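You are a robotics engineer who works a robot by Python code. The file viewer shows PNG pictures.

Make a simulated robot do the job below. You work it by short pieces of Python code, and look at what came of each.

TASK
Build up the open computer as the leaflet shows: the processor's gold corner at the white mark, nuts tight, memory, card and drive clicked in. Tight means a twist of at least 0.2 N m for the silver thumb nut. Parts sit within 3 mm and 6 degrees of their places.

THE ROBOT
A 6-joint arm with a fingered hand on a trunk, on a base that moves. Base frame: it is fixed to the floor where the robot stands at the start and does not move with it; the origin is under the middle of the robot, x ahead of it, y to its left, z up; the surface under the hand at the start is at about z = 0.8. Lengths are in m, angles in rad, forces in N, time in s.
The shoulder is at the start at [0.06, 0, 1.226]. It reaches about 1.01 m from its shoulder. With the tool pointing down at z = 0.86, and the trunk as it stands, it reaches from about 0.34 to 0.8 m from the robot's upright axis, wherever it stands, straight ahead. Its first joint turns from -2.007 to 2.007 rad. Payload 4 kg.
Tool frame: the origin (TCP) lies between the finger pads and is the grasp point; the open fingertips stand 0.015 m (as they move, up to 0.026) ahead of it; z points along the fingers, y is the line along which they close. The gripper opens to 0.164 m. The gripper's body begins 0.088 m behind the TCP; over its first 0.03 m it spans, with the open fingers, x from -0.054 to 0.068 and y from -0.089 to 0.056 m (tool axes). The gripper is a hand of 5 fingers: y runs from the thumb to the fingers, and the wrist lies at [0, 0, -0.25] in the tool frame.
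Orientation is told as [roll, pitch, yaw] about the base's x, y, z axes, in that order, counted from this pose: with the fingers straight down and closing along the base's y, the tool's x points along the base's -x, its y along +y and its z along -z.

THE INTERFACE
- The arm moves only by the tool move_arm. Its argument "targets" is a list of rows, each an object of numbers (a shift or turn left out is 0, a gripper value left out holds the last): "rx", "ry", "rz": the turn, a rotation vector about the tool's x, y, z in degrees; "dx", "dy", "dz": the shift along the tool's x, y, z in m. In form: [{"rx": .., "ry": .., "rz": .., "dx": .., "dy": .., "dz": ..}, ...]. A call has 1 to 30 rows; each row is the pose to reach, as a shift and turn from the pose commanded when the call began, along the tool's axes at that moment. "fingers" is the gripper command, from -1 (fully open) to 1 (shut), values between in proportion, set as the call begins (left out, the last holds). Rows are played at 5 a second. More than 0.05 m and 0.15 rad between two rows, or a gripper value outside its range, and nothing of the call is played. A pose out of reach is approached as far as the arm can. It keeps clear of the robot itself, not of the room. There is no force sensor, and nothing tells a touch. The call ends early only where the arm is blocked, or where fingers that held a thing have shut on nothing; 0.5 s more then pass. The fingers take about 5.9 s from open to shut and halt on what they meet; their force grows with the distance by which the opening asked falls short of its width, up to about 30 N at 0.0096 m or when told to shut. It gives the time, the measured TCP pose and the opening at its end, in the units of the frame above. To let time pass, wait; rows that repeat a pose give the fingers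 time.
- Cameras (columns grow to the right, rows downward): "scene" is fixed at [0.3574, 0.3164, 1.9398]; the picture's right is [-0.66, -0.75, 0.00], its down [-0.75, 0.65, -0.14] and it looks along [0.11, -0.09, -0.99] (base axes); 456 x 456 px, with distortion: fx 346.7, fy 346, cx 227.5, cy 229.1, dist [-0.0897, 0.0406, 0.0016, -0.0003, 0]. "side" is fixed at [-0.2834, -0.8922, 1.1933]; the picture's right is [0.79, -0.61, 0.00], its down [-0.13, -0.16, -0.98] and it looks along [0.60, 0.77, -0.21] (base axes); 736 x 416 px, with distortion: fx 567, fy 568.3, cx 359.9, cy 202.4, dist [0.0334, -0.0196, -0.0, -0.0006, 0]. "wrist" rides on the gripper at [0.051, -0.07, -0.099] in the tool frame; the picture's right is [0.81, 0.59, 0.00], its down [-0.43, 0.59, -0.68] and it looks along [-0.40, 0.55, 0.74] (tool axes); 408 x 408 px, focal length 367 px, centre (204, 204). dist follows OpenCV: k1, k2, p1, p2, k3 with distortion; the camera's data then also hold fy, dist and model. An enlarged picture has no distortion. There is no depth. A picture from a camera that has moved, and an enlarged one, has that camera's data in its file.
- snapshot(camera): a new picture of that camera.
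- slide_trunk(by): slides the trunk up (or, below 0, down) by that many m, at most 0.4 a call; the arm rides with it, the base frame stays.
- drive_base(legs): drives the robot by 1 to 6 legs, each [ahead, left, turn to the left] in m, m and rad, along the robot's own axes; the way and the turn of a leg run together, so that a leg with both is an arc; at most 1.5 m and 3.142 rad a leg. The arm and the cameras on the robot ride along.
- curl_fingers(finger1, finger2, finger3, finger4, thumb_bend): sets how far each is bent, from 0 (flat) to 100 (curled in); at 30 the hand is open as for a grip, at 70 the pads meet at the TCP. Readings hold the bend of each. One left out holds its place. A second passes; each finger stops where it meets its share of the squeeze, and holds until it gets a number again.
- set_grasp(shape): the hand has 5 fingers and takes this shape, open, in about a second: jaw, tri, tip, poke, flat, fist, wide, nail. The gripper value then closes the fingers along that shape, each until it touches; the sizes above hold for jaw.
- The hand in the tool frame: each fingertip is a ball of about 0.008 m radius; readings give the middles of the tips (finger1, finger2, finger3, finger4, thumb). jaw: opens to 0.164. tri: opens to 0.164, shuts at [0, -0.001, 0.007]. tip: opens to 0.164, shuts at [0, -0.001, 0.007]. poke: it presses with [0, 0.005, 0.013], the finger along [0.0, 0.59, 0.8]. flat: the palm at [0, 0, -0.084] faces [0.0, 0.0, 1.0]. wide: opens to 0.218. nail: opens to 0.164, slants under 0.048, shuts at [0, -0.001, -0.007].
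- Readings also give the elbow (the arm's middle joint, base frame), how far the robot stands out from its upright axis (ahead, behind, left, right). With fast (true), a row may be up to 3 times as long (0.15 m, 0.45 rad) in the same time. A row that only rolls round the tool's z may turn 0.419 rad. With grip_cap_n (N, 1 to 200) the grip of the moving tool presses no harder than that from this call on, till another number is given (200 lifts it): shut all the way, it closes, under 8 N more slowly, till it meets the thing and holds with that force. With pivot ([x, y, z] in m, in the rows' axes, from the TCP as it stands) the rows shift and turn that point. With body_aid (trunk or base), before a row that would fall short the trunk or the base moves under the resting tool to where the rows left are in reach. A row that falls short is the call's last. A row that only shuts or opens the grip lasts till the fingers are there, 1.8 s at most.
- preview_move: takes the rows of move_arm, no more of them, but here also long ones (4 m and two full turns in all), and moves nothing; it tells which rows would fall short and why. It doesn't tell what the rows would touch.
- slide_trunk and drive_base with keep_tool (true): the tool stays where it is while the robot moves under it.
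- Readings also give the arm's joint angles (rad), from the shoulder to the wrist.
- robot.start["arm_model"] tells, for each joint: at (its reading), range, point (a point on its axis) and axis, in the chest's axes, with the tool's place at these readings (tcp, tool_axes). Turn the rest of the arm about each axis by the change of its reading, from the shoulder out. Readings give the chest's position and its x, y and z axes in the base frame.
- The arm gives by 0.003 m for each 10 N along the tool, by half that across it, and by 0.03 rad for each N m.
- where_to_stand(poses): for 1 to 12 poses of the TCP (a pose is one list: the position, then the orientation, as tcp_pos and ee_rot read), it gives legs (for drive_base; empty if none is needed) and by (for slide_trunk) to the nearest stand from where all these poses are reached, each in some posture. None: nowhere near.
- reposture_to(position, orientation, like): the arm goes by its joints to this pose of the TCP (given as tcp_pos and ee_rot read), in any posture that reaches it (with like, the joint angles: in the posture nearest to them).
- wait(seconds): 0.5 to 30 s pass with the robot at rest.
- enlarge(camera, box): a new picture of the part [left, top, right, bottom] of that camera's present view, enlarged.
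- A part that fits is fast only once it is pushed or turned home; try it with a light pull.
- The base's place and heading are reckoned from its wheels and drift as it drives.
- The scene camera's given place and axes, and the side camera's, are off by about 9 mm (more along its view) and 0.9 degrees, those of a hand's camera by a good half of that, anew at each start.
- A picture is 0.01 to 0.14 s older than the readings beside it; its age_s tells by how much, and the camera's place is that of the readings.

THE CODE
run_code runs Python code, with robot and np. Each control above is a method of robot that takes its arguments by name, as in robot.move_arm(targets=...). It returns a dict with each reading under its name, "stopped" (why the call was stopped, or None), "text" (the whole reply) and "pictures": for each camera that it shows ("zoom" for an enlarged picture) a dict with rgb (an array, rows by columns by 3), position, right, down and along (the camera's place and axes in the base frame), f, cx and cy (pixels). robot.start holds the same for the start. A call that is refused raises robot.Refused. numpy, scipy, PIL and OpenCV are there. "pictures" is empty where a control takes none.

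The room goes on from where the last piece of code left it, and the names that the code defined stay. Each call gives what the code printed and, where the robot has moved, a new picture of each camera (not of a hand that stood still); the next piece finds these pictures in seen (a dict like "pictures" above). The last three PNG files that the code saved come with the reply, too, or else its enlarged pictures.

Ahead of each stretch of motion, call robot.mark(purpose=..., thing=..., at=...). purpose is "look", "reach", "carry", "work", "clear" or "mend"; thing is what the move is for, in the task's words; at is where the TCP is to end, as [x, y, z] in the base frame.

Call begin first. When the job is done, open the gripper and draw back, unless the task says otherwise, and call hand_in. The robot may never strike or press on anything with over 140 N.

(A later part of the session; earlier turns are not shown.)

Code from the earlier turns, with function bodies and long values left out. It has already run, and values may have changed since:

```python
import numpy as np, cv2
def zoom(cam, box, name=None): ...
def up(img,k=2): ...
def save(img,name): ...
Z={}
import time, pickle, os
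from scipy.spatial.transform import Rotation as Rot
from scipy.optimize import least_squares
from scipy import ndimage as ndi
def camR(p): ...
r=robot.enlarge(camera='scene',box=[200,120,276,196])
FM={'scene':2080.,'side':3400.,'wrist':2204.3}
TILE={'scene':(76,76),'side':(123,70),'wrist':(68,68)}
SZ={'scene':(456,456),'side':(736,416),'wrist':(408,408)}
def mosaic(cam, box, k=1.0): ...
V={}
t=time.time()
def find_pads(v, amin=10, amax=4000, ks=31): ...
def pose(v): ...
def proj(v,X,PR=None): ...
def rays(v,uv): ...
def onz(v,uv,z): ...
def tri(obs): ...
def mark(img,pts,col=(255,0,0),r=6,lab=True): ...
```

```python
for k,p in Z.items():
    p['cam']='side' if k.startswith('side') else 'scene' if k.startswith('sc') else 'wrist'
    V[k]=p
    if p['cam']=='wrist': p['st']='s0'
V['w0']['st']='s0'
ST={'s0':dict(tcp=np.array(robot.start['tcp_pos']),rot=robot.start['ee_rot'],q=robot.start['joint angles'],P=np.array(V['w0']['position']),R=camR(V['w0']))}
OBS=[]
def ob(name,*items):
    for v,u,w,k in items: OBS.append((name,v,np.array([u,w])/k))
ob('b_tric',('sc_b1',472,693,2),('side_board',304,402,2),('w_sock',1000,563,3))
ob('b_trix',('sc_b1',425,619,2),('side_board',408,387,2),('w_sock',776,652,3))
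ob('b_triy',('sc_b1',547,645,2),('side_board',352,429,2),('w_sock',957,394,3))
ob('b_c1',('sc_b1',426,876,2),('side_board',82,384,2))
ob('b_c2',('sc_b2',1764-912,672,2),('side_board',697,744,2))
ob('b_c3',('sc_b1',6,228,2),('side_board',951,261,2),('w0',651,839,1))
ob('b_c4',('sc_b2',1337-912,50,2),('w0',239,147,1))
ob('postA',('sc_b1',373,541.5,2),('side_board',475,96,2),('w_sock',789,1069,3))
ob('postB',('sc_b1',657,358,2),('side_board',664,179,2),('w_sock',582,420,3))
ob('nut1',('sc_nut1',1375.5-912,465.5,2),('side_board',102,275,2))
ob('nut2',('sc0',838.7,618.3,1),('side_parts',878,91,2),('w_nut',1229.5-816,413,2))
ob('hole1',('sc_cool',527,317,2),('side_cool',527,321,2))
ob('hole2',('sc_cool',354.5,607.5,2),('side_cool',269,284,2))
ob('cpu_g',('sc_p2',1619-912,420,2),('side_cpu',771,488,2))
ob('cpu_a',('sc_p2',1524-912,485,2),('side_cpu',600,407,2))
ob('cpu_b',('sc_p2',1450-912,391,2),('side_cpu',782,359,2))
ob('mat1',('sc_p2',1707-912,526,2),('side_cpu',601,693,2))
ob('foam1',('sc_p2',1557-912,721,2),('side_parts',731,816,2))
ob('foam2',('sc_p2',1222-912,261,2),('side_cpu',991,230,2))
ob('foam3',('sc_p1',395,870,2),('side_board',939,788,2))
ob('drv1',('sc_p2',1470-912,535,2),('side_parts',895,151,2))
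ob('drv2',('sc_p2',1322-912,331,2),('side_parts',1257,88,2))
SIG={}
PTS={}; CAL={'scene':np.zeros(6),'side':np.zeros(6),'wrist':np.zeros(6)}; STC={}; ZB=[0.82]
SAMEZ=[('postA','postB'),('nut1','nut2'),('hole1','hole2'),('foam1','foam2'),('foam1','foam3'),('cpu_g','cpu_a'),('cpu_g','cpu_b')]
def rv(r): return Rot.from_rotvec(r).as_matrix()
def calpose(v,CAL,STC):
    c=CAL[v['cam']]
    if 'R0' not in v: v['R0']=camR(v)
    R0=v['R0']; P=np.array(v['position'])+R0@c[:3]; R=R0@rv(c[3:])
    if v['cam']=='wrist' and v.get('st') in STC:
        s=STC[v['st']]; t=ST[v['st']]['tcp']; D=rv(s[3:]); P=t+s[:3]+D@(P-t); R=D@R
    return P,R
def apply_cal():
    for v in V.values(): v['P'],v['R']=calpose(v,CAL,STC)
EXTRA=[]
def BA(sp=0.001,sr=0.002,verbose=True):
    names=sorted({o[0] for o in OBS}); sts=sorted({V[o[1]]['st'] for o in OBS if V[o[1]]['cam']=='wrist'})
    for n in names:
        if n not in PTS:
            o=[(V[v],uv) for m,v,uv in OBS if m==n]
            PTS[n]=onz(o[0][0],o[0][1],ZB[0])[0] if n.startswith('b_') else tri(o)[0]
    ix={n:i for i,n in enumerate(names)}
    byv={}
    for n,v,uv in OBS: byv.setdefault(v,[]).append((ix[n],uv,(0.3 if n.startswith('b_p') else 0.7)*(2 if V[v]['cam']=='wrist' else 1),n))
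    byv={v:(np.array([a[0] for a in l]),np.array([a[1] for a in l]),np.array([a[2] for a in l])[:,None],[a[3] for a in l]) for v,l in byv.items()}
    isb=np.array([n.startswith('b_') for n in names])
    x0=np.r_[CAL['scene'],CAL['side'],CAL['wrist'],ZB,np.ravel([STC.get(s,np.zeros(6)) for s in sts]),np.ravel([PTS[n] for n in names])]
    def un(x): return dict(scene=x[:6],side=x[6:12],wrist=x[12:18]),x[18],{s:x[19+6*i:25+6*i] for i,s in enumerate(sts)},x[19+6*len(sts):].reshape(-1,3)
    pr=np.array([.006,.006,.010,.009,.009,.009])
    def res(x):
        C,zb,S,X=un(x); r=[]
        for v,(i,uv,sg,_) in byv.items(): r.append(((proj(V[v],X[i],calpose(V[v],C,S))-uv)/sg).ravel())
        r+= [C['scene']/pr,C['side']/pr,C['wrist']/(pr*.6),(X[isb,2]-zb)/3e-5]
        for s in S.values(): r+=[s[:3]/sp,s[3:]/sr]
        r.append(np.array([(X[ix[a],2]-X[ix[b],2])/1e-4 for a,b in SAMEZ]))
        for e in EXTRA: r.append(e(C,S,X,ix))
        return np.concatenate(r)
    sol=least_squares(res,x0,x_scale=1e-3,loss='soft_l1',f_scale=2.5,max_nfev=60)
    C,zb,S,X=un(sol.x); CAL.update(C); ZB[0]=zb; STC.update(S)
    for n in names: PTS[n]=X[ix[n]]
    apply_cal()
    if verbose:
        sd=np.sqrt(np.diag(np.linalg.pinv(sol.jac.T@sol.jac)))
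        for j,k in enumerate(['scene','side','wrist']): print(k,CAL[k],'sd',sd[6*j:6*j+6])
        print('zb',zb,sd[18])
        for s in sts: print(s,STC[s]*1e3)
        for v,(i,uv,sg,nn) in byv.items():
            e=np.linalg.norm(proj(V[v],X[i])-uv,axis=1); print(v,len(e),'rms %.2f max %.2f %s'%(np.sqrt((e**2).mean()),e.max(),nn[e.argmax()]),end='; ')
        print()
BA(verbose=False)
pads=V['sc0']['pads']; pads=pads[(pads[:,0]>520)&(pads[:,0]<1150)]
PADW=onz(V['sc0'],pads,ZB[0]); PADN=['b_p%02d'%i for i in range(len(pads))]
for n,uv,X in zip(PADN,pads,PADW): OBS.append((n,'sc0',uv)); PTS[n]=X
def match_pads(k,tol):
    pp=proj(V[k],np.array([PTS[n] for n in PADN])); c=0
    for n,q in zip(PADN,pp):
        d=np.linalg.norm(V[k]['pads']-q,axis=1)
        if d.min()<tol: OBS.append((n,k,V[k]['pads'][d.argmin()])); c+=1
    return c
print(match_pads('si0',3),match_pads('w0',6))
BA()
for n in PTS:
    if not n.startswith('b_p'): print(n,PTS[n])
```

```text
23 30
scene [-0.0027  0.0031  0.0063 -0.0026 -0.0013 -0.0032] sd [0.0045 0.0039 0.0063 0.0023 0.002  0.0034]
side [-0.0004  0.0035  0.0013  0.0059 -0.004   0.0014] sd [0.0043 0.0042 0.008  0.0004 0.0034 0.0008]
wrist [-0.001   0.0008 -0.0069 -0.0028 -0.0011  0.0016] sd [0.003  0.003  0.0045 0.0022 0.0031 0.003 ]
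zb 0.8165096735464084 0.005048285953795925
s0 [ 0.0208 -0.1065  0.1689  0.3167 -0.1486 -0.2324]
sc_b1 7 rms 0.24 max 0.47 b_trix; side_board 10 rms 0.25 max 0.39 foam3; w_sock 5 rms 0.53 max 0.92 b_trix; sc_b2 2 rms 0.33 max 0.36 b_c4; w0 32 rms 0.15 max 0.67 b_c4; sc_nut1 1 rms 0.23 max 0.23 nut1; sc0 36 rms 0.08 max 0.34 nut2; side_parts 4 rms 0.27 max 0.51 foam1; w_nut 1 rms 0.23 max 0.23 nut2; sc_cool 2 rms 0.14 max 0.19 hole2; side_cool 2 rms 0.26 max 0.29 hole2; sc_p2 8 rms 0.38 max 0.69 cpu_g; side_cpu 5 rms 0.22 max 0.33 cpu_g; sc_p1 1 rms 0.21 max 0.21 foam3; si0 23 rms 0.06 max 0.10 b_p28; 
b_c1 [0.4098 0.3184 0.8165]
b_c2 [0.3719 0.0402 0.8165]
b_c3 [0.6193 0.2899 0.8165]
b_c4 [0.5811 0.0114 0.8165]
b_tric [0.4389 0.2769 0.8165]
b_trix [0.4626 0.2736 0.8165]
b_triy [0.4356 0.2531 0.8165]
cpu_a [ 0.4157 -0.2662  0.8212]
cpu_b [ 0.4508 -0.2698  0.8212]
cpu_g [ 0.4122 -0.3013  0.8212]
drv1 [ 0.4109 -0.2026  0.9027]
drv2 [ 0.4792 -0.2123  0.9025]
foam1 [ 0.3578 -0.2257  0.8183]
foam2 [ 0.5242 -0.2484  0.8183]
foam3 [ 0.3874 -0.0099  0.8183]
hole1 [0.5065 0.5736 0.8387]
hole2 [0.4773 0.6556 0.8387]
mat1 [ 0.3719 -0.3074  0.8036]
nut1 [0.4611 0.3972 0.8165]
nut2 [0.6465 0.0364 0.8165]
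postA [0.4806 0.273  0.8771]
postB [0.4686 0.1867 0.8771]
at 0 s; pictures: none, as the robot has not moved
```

```python
def Rz(a): c,s=np.cos(a),np.sin(a); return np.array([[c,-s,0],[s,c,0],[0,0,1.]])
def upd_board():
    global BO,BY,BR
    c=[PTS['b_c%d'%i] for i in (1,2,3,4)]
    BO=np.mean(c,0); ex=c[2]+c[3]-c[0]-c[1]; ey=c[0]+c[2]-c[1]-c[3]
    BY=np.arctan2(ex[1]-ey[0],ex[0]+ey[1]); BR=Rz(BY)
upd_board(); print(BO,np.degrees(BY))
def toB(X): return (np.array(X)-BO)@BR*1e3
def frB(x): return np.array(x,float)*1e-3@BR.T+BO
def T(name,*items):
    X,e=tri([(V[v],np.array([u,w])/k) for v,u,w,k in items]); print(name,np.round(toB(X),1),e,X); return X
for n in PTS:
    if not n.startswith('b_p'): print(n,np.round(toB(PTS[n]),1))
T('sock-x-y',('sc_b1',636,503,2),('side_board',527,433,2),('w_sock',708,193,3))
T('sock+x-y',('sc_b1',542,362,2),('side_board',722,405,2),('w_sock',260,384,3))
T('m1key',('sc_b2',1246-912,547,2),('side_board',935,483,2),('w_mem',503,581,3))
T('m2key',('sc_b2',1346-912,484,2),('w_mem',423,377,3))
T('m1-x',('sc_b2',1426-912,811,2),('side_board',532,525,2),('w_mem',1148,283,3))
T('m1+x',('sc_b2',1150-912,399,2),('side_board',1148,428,2),('w_mem',195,743,3))
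T('m2-x',('sc_b2',1526-912,747,2),('side_board',610,567,2),('w_mem',1096,47,3))
T('m2+x',('sc_b2',1250-912,336,2),('side_board',1235,467,2),('w_mem',103,555,3))
T('c+y',('sc_b1',201,227,2),('side_board',926,268,2),('w_card',583,734,2))
T('c-y',('sc_b1',489,44,2),('side_board',1150,364,2),('w_card',251,115,2))
T('ckey',('sc_b1',261,192,2),('w_card',517,596,2))
T('bay-x-y',('sc_b2',1639-912,541,2),('side_board',896,573,2))
T('bay+x-y',('sc_b2',1480-912,307,2),('side_board',1260,512,2),('w_mem',137,103,3))
T('bay+x+y',('sc_b2',1434-912,336,2),('side_board',1207,489,2),('w_mem',192,220,3))
T('bay-x+y',('sc_b2',1592-912,571,2),('side_board',847,551,2))
T('mem1 top -x-y',('sc_p1',452,731,2),('side_parts',177,268,2))
T('mem1 top -x+y',('sc_p1',433,744,2),('side_parts',160,260,2))
T('mem1 mark',('sc_p1',274,495,2),('side_parts',571,192,2))
T('mem2 top -x-y',('sc_p1',585,643,2),('side_parts',318,339,2))
T('mem2 top -x+y',('sc_p1',566,656,2),('side_parts',300,330,2))
T('mem1 gold',('sc_p1',427,763,2),('side_parts',163,419,2))
T('mem2 gold',('sc_p1',555,678,2),('side_parts',303,494,2))
T('card top -x-y',('sc_p1',793,507,2),('side_parts',513,274,2))
T('card top -x+y',('sc_p1',748,536,2),('side_parts',462,247,2))
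T('card bot -x+y',('sc_p1',697,588,2),('side_parts',460,542,2))
T('drv top -x+y',('sc_p2',1444-912,552,2),('side_parts',856,135,2))
T('cpu sub g',('sc_p2',1626-912,424,2),('side_cpu',771,515,2))
T('cpu sub a',('sc_p2',1519-912,499,2),('side_cpu',577,423,2))
T('cool bar1',('sc_cool',587,300,2),('side_cool',529,336,2))
T('cool bar2',('sc_cool',513,257,2),('side_cool',594,321,2))
T('cool bar3',('sc_cool',369,668,2),('side_cool',203,289,2))
T('cool fin1',('sc_cool',582,422,2),('side_cool',403,349,2))
T('cool fin2',('sc_cool',478,601,2),('side_cool',244,325,2))
T('cool base1',('sc_cool',612,412,2),('side_cool',408,481,2))
```

```text
[0.4956 0.165  0.8165] -7.7886155056739375
b_c1 [-105.7  140.4    0. ]
b_c2 [-105.6 -140.4   -0. ]
b_c3 [105.7 140.5  -0. ]
b_c4 [ 105.6 -140.5    0. ]
b_tric [-71.3 103.2   0. ]
b_trix [-47.3 103.1   0. ]
b_triy [-71.3  79.2   0. ]
cpu_a [ -20.6 -438.     4.7]
cpu_b [  14.6 -436.8    4.7]
cpu_g [ -19.4 -473.3    4.7]
drv1 [ -34.  -375.7   86.2]
drv2 [  34.9 -376.1   86. ]
foam1 [ -83.5 -405.7    1.8]
foam2 [  84.4 -405.7    1.8]
foam3 [ -83.5 -187.9    1.8]
hole1 [-44.6 406.3  22.2]
hole2 [-84.6 483.6  22.1]
mat1 [ -58.5 -484.8  -12.9]
nut1 [-65.6 225.4   0. ]
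nut2 [ 167. -107.    0.]
postA [-29.5 105.   60.6]
postB [-29.6  17.9  60.6]
sock-x-y [-52.3  38.    6.4] [0.73, 0.97, 0.27] [0.4489 0.2098 0.8229]
sock+x-y [-6.5 38.5  5.9] [0.18, 0.1, 0.14] [0.4943 0.204  0.8224]
m1key [  0.1 -39.4   7.3] [0.18, 0.32, 0.3] [0.4903 0.1259 0.8239]
m2key [  0.1 -72.1   7.1] [0.13, 0.13] [0.4859 0.0935 0.8236]
m1-x [-87.8 -39.5  11.6] [0.38, 0.36, 0.54] [0.4032 0.1378 0.8281]
m1+x [ 48.5 -39.7  11.8] [0.26, 0.17, 0.34] [0.5382 0.1191 0.8283]
m2-x [-87.8 -71.9  11.8] [0.28, 0.24, 0.39] [0.3988 0.1057 0.8283]
m2+x [ 48.4 -72.3  11.9] [0.08, 0.17, 0.09] [0.5337 0.0868 0.8284]
c+y [74.3 96.1 11.9] [0.18, 0.11, 0.24] [0.5822 0.2501 0.8284]
c-y [74.3  2.8 11.8] [0.37, 0.43, 0.08] [0.5696 0.1577 0.8283]
ckey [74.4 77.1  7.6] [0.09, 0.09] [0.5797 0.2313 0.8241]
bay-x-y [ -58.3 -127.4   20.7] [0.24, 0.24] [0.4205 0.0467 0.8372]
bay+x-y [  19.5 -126.9   21.1] [0.82, 0.52, 1.0] [0.4976 0.0366 0.8376]
bay+x+y [  18.7 -111.3   21.9] [1.04, 0.86, 0.92] [0.499  0.0522 0.8385]
bay-x+y [ -58.9 -111.7   21.1] [0.52, 0.52] [0.4221 0.0624 0.8376]
mem1 top -x-y [ -62.  -215.5   28.9] [0.05, 0.05] [ 0.4049 -0.0401  0.8454]
mem1 top -x+y [ -61.9 -209.3   28.6] [0.2, 0.2] [ 0.4059 -0.0339  0.8451]
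mem1 mark [  20.1 -212.6   29. ] [0.1, 0.1] [ 0.4867 -0.0484  0.8455]
mem2 top -x-y [ -61.9 -260.2   29. ] [0.28, 0.28] [ 0.399  -0.0844  0.8455]
mem2 top -x+y [ -61.7 -254.    28.7] [0.01, 0.01] [ 0.4    -0.0783  0.8452]
mem1 gold [ -63.3 -213.1    1.7] [0.01, 0.01] [ 0.404  -0.0375  0.8182]
mem2 gold [ -62.9 -257.3    1.7] [0.08, 0.08] [ 0.3983 -0.0814  0.8182]
card top -x-y [ -63.9 -319.1   56.4] [0.03, 0.03] [ 0.389  -0.1425  0.8729]
card top -x+y [ -63.7 -304.2   56.7] [0.14, 0.14] [ 0.3912 -0.1278  0.8732]
card bot -x+y [ -63.6 -303.9    7.8] [0.46, 0.46] [ 0.3914 -0.1274  0.8243]
drv top -x+y [ -34.3 -366.8   86.5] [0.22, 0.22] [ 0.4119 -0.1937  0.903 ]
cpu sub g [ -21.3 -475.6    1.8] [0.12, 0.12] [ 0.41   -0.3034  0.8183]
cpu sub a [ -22.9 -435.8    2. ] [0.06, 0.06] [ 0.4138 -0.2636  0.8185]
cool bar1 [-49.8 390.6  22. ] [0.25, 0.25] [0.4992 0.5588 0.8385]
cool bar2 [-28.8 401.4  21.5] [0.05, 0.05] [0.5214 0.5666 0.838 ]
cool bar3 [-100.2  488.6   21.5] [0.24, 0.24] [0.4625 0.6627 0.838 ]
cool fin1 [-75.9 409.2  18.1] [0.02, 0.02] [0.4758 0.5807 0.8346]
cool fin2 [-100.7  456.5   18.1] [0.06, 0.06] [0.4577 0.6309 0.8346]
cool base1 [-75.8 409.3 -15.5] [0.17, 0.17] [0.4759 0.5808 0.8011]
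at 0 s; pictures: none, as the robot has not moved
```

```python
def rect(v,O,ex,ey,xr,yr,res=0.1,grid=5,gam=1.0):
    # plane O + x ex + y ey (mm); x to the right, y up
    xs=np.arange(xr[0],xr[1],res)+res/2; ys=np.arange(yr[1],yr[0],-res)-res/2
    X=np.array(O)+1e-3*(xs[None,:,None]*np.array(ex)+ys[:,None,None]*np.array(ey))
    uv=(proj(v,X.reshape(-1,3))-0.5).reshape(len(ys),len(xs),2).astype(np.float32)
    im=cv2.remap(v['rgb'],uv[...,0],uv[...,1],cv2.INTER_CUBIC)
    if gam!=1: im=(255*(im/255.)**gam).astype(np.uint8)
    if grid:
        H,W=im.shape[:2]
        gx=np.arange(np.ceil(xr[0]/grid)*grid,xr[1],grid); gy=np.arange(np.ceil(yr[0]/grid)*grid,yr[1],grid)
        for x in gx:
            c=int(round((x-xr[0])/res)); cv2.line(im,(c,H-8),(c,H),(255,255,0),1); cv2.putText(im,'%g'%x,(c-10,H-11),cv2.FONT_HERSHEY_SIMPLEX,0.38,(255,255,0),1,cv2.LINE_AA)
            for y in gy:
                r=int(round((yr[1]-y)/res)); cv2.drawMarker(im,(c,r),(255,255,0),cv2.MARKER_CROSS,4,1)
        for y in gy:
            r=int(round((yr[1]-y)/res)); cv2.line(im,(0,r),(8,r),(255,255,0),1); cv2.putText(im,'%g'%y,(10,r+4),cv2.FONT_HERSHEY_SIMPLEX,0.38,(255,255,0),1,cv2.LINE_AA)
    return im
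def topB(v,z,xr,yr,**k): return rect(v,frB([0,0,z]),BR[:,0],BR[:,1],xr,yr,**k)
def hs(*ims):
    H=max(i.shape[0] for i in ims); return np.hstack([np.pad(i,((0,H-i.shape[0]),(0,0),(0,0))) for i in ims])
def vs(*ims):
    W=max(i.shape[1] for i in ims); return np.vstack([np.pad(i,((0,0),(0,W-i.shape[1]),(0,0))) for i in ims])
V['w0b']=mosaic('wrist',[228,0,385,160]); V['w0b']['st']='s0'; apply_cal()
save(hs(topB(V['w0b'],6,(-60,0),(31,91),res=0.075,gam=0.55),topB(V['sc_b1'],9,(-60,0),(31,91),res=0.075,gam=0.55)),'a.png')
save(vs(topB(V['w0b'],8,(-97,57),(-82,-30),res=0.09,gam=0.55),topB(V['sc_b2'],8,(-97,57),(-82,-30),res=0.09,gam=0.55)),'b.png')
save(vs(topB(V['sc_b2'],22,(-65,25),(-132,-106),res=0.06,gam=0.55),topB(V['w0b'],22,(-65,25),(-132,-106),res=0.06,gam=0.55),rect(V['w_card'],frB([0,0,8]),BR[:,1],BR[:,0],(-5,105),(64,85),res=0.07)),'c.png')
```

```text
at 0 s; pictures: a.png, b.png, c.png
```

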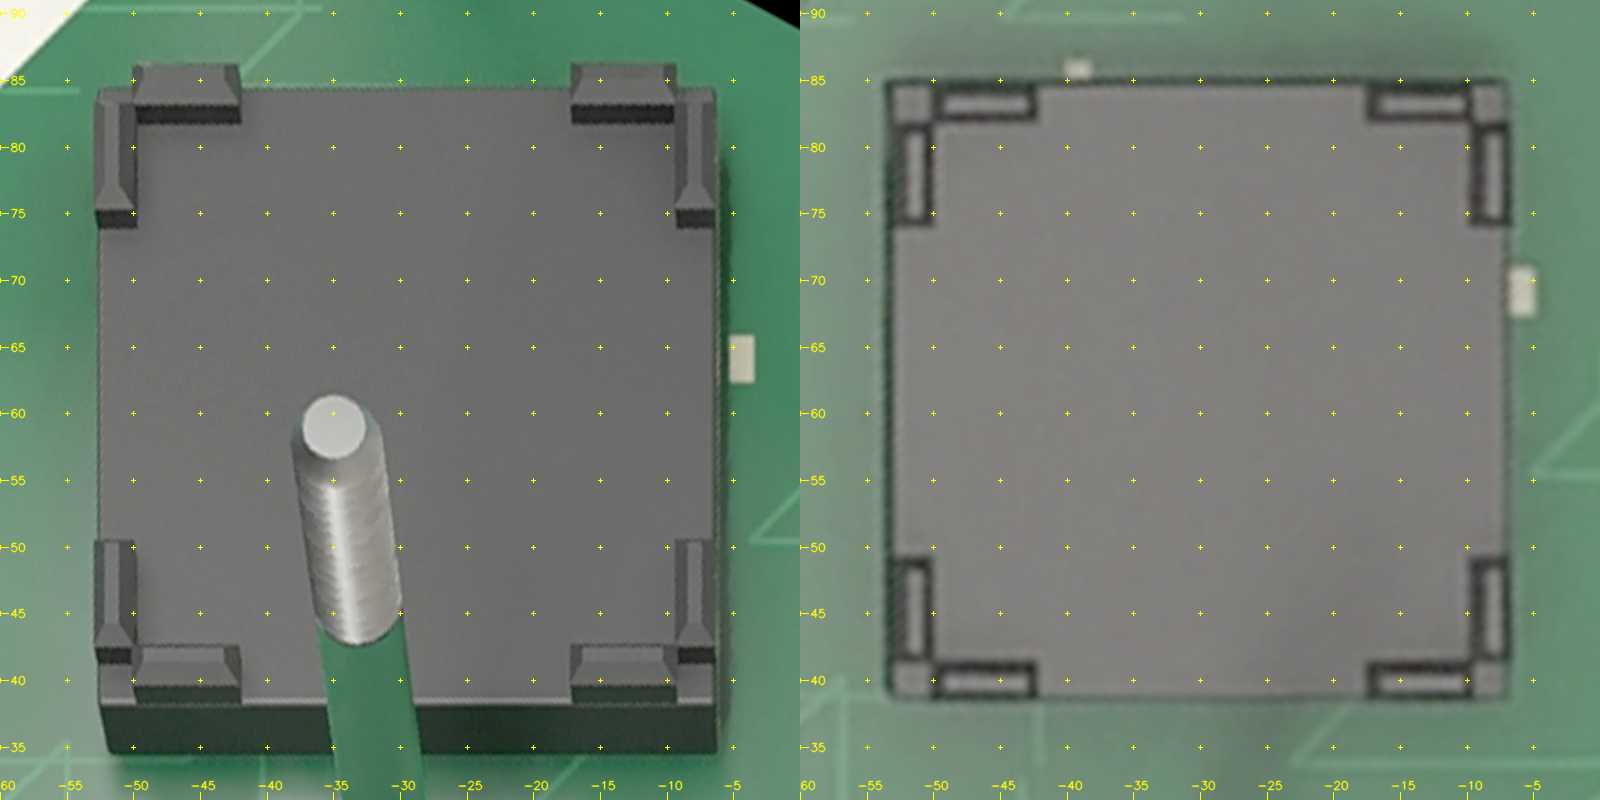

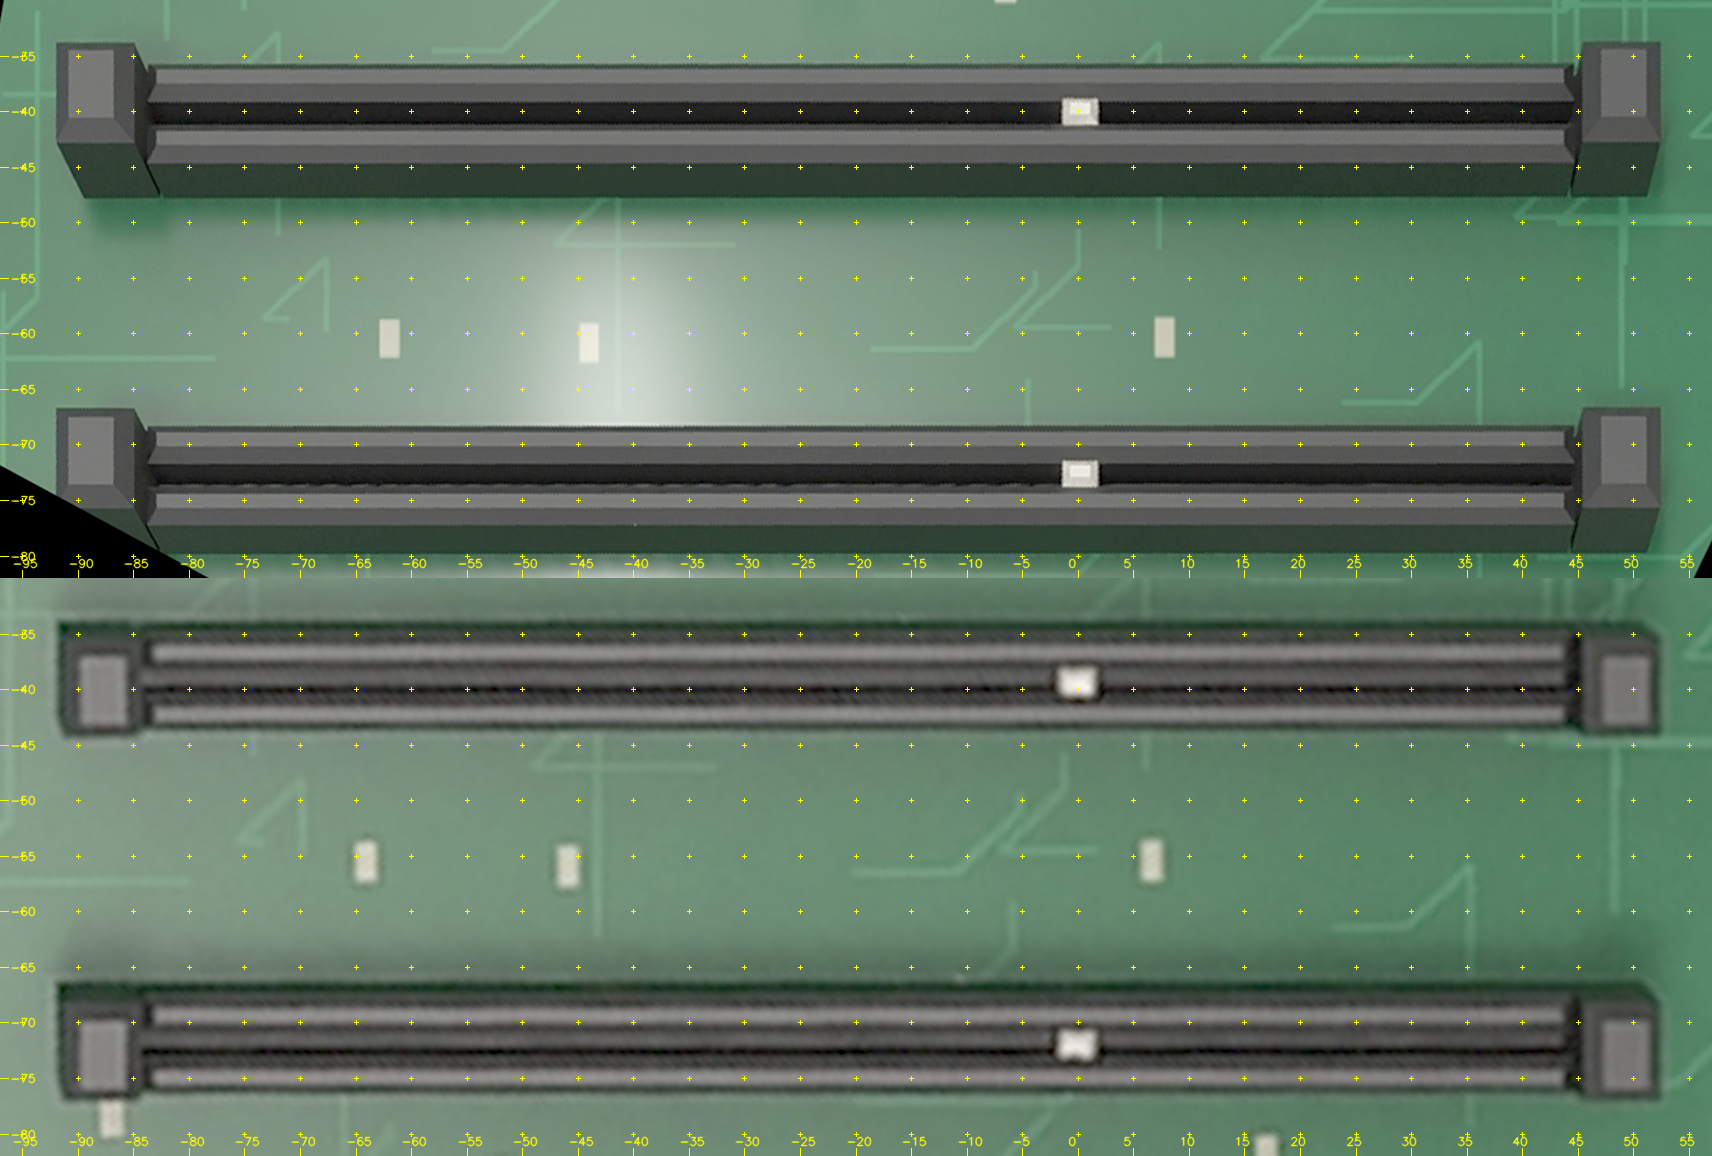

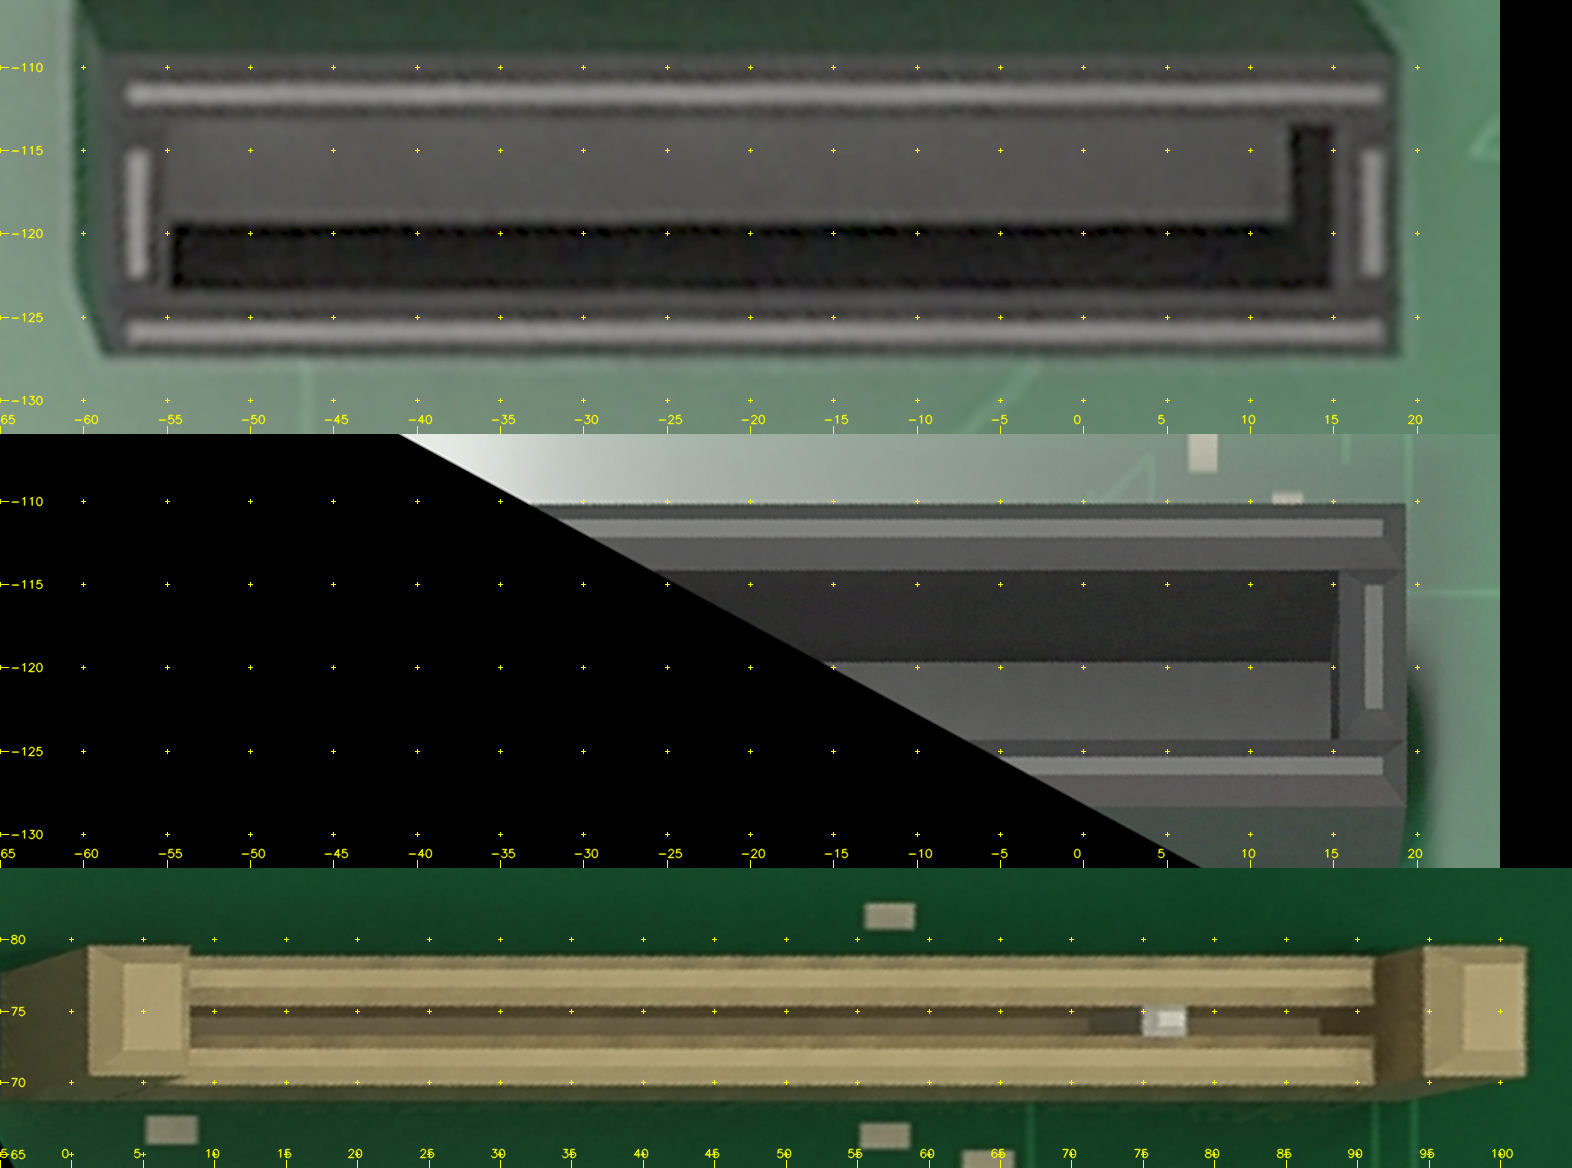

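```python
R00=np.diag([-1.,1,-1])
def Rtool(yaw_deg): return Rz(np.radians(yaw_deg))@R00
def Rread(rpy): return Rot.from_euler('xyz',rpy).as_matrix()@R00
def rpy(R): return np.degrees(Rot.from_matrix(R@R00).as_euler('xyz'))
poses=[[0.4315,-0.2856,0.836,0,0,-0.1],[0.4746,0.23,0.845,0,0,-1.707],[0.492,0.6146,0.835,0,0,-1.229],[0.492,0.6146,0.93,0,0,-1.229],[0.6465,0.0364,0.825,0,0,0],[0.445,-0.2,0.99,0,0,-0.136]]
print(robot.where_to_stand(poses=poses)['text'])
CMD=dict(P=np.array(robot.start['tcp_pos']),R=Rtool(0))
def row(P,R):
    d=CMD['R'].T@(np.array(P)-CMD['P']); r=np.degrees(Rot.from_matrix(CMD['R'].T@R).as_rotvec())
    return dict(dx=float(d[0]),dy=float(d[1]),dz=float(d[2]),rx=float(r[0]),ry=float(r[1]),rz=float(r[2]))
print(robot.preview_move(targets=[row([0.492,0.6146,0.93],Rtool(-70.4)),row([0.492,0.6146,0.835],Rtool(-70.4))])['text'])
p=zoom('side',[345,90,468,160]); save(up(p['rgb'][:300,:650]),'a.png')
```

```text
legs: [[0.075, 0.15, 0.0]]
by: 0.0
every row is in reach
fingertips at the last pose, as now bent (base frame): [[0.437, 0.684, 0.829], [0.543, 0.687, 0.829], [0.578, 0.588, 0.829], [0.494, 0.524, 0.829], [0.407, 0.583, 0.829]]
at 0 s; pictures: scene, wrist, side, a.png
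```

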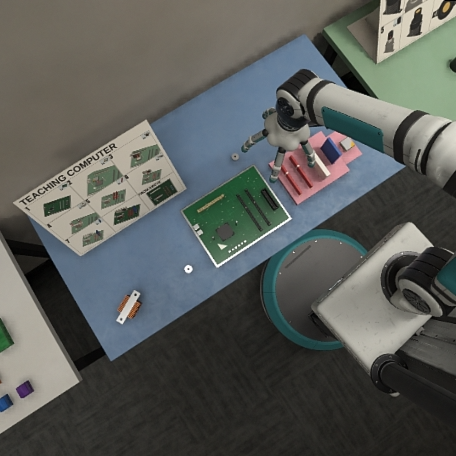

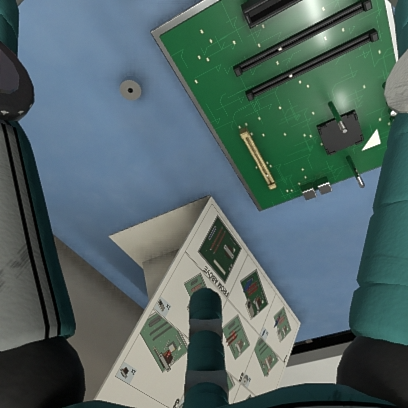

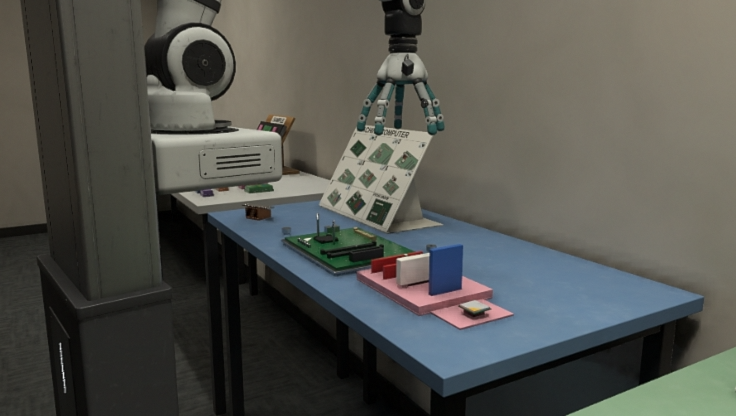

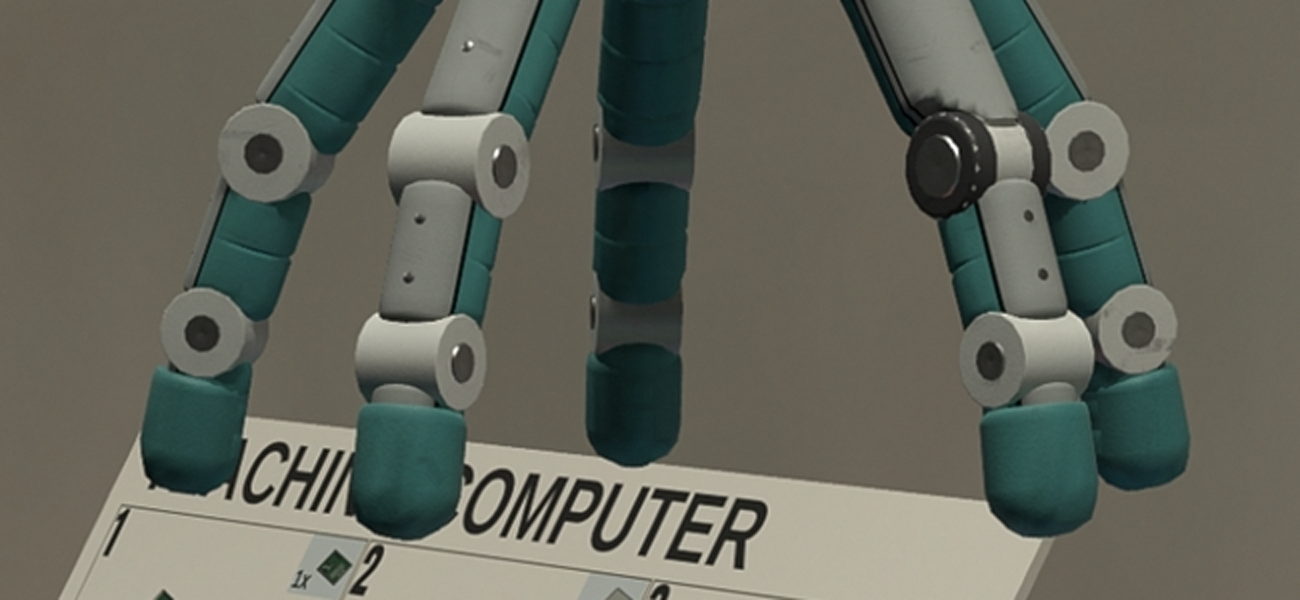

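```python
LOG=[]; LAST={}
def report(r):
    LAST['r']=r; LOG.append(dict(P=CMD['P'].copy(),R=CMD['R'].copy(),r={k:v for k,v in r.items() if k!='pictures'}))
    print('t',r['clock'],'stopped',r['stopped'],'tcp',r['tcp_pos'],'rot',np.round(np.degrees(r['ee_rot']),2),'| read-cmd mm',np.round((np.array(r['tcp_pos'])-CMD['P'])*1e3,1),'deg',np.round(np.degrees(Rot.from_matrix(Rread(r['ee_rot'])@CMD['R'].T).as_rotvec()),2))
    print('  grip',r['grip_width'],r.get('bend'),'q',r['joint angles'],'chest',r['chest position'])
    print('  tips',np.round(np.array(r['fingertips'])*1e3,1).tolist())
def gval(w): return float(np.clip(1-2*w/0.164,-1,1))
def play(poses,**kw):
    r=robot.move_arm(targets=[row(P,R) for P,R in poses],**kw)
    CMD['P']=np.array(poses[-1][0],float); CMD['R']=poses[-1][1].copy()
    report(r)
    if r['stopped']: print(r['text'])
    return r
def plan(pts,R1=None,vmax=0.04,wmax=0.13,blend=0.05,rot=(0,1),acc=0.012,vend=None,P0=None,R0=None):
    P0=CMD['P'] if P0 is None else P0; R0=CMD['R'] if R0 is None else R0
    R1=R0 if R1 is None else R1
    W=[np.array(P0,float)]+[np.array(p,float) for p in pts]; D=[W[0]]
    def line(a,b): return list(a+(b-a)*np.linspace(0,1,60)[1:,None])
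    for i in range(1,len(W)-1):
        a,b,c=W[i-1:i+2]; la,lc=np.linalg.norm(a-b),np.linalg.norm(c-b)
        p=b+(a-b)*min(blend/la,.5); q=b+(c-b)*min(blend/lc,.5)
        D+=line(D[-1],p); t=np.linspace(0,1,40)[1:,None]; D+=list((1-t)**2*p+2*t*(1-t)*b+t*t*q)
    D+=line(D[-1],W[-1]); D=np.array(D)
    s=np.r_[0,np.cumsum(np.linalg.norm(np.diff(D,axis=0),axis=1)+1e-12)]; L=s[-1]
    w=Rot.from_matrix(R0.T@R1).as_rotvec()
    for n in range(1,200):
        m=np.arange(n)+.5; ramp=max(1e-6,min(n/2,vmax/acc)); v=np.minimum(1,np.minimum(m,n-m)/ramp); u=np.cumsum(v)/v.sum()
        g=np.clip((u-rot[0])/(rot[1]-rot[0]),0,1)
        if np.diff(np.r_[0,u]).max()*L<=vmax and np.diff(np.r_[0,g]).max()*np.linalg.norm(w)<=wmax and np.abs(np.diff(np.r_[0,0,u,1],2)).max()*L<=acc*1.05: break
    return [(np.array([np.interp(a*L,s,D[:,j]) for j in range(3)]),R0@rv(w*b)) for a,b in zip(u,g)]
def state(name,r=None):
    r=r or LAST['r']
    p=robot.snapshot(camera='wrist')['pictures']['wrist']
    ST[name]=dict(tcp=np.array(r['tcp_pos']),rot=r['ee_rot'],q=r['joint angles'],P=np.array(p['position']),R=camR(p),cP=CMD['P'].copy(),cR=CMD['R'].copy(),tips=np.array(r['fingertips']))
    p=dict(p); p['cam']='wrist'; p['st']=name; V[name+'_w']=p; p['P'],p['R']=calpose(p,CAL,STC); LAST['st']=name
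def grab(name,cam,box,k=1.0):
    v=mosaic(cam,box,k); v['st']=LAST['st']; V[name]=v; v['P'],v['R']=calpose(v,CAL,STC); return v
def rawpx(cam,X):
    p=robot.start['pictures'][cam]; v=V['sc0'] if cam=='scene' else V['si0']
    c=(np.atleast_2d(X)-v['P'])@v['R']
    K=np.array([[p['f'],0,p['cx']],[0,p['fy'],p['cy']],[0,0,1]])
    return cv2.projectPoints(c,np.zeros(3),np.zeros(3),K,np.array(p['dist']))[0][:,0]
def grab_at(name,cam,X,w=10,h=10,k=1.0):
    u,v=rawpx(cam,X)[0]; return grab(name,cam,[int(u-w/2),int(v-h/2),int(u+w/2),int(v+h/2)],k)
CPU=(PTS['cpu_g']+PTS['cpu_b'])/2
e=PTS['cpu_b']-PTS['cpu_g']; CPUYAW=np.degrees(np.arctan2(e[1],e[0]))-45; print(CPU,CPUYAW)
R1=Rtool(CPUYAW); hover=np.r_[CPU[:2],0.875]+R1[:,1]*0.003
pl=plan([[0.45,-0.235,1.03],hover+[0,0,0.10],hover],R1,blend=0.12,vmax=0.035); print(len(pl))
robot.mark(purpose='reach',thing='processor',at=[float(a) for a in hover])
report(robot.set_grasp(shape='tri'))
r=play(pl,fingers=gval(0.054))
```

```text
[ 0.4315 -0.2856  0.8212] -5.732690721690901
16
t 0.9 stopped None tcp [0.5198, 0.0056, 1.1094] rot [-0.11  0.11  0.  ] | read-cmd mm [ 1.5 -2.   0.2] deg [-0.11  0.11  0.  ]
  grip 0.164 [8.0, 30.0, 30.0, 8.0, 21.0] q [-0.012, 0.197, 0.0, 1.997, -0.002, 0.949, -1.557] chest [0.0014, 0.0002, 1.2257]
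  tips [[109.1, -36.4, -9.0], [53.2, 73.4, 7.3], [-53.3, 73.1, 6.6], [-110.6, -35.8, -9.7], [-0.3, -89.9, 7.0]]
t 5.1 stopped None tcp [0.4317, -0.2833, 0.8751] rot [ 0.    0.06 -5.44] | read-cmd mm [-0.1 -0.7  0.1] deg [0.01 0.06 0.29]
  grip 0.0535 [0.0, 57.0, 57.0, 0.0, 57.0] q [0.653, 0.688, 0.0, 2.0, -0.002, 0.45, -2.126] chest [0.0016, -0.0001, 1.2266]
  tips [[113.1, -36.2, -10.7], [20.5, 27.8, 5.9], [-19.0, 28.7, 6.1], [-113.2, -36.7, -10.1], [-0.2, -34.9, 6.8]]
at 5 s; pictures: scene, wrist, side
```

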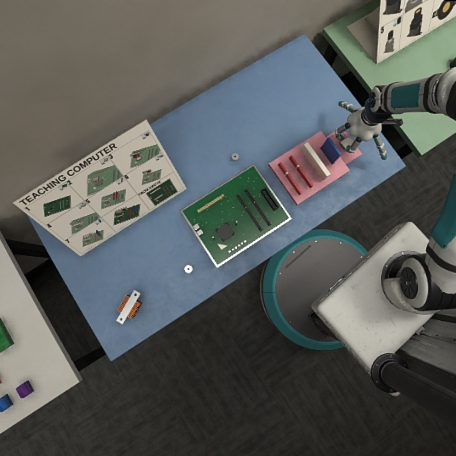

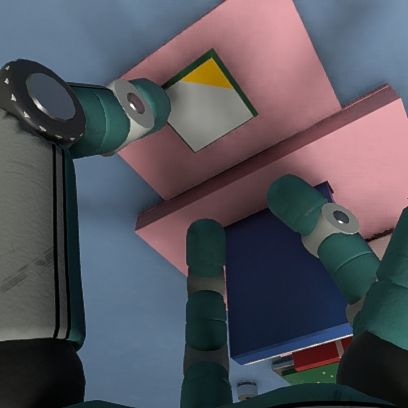

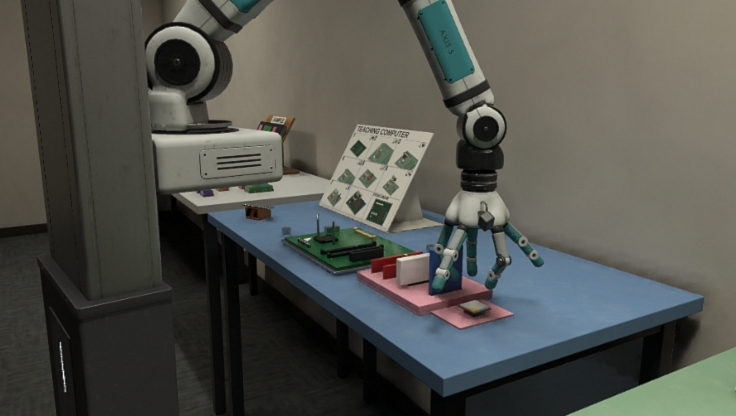

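```python
state('s1')
save(grab('w1','wrist',[0,0,408,408],k=1.5)['rgb'],'a.png')
save(up(grab('si1','side',[425,190,548,325])['rgb']),'b.png')
v=grab('sc1','scene',[264,100,395,208]); save(up(v['rgb']),'c.png')
```

```text
at 5 s; pictures: a.png, b.png, c.png
```

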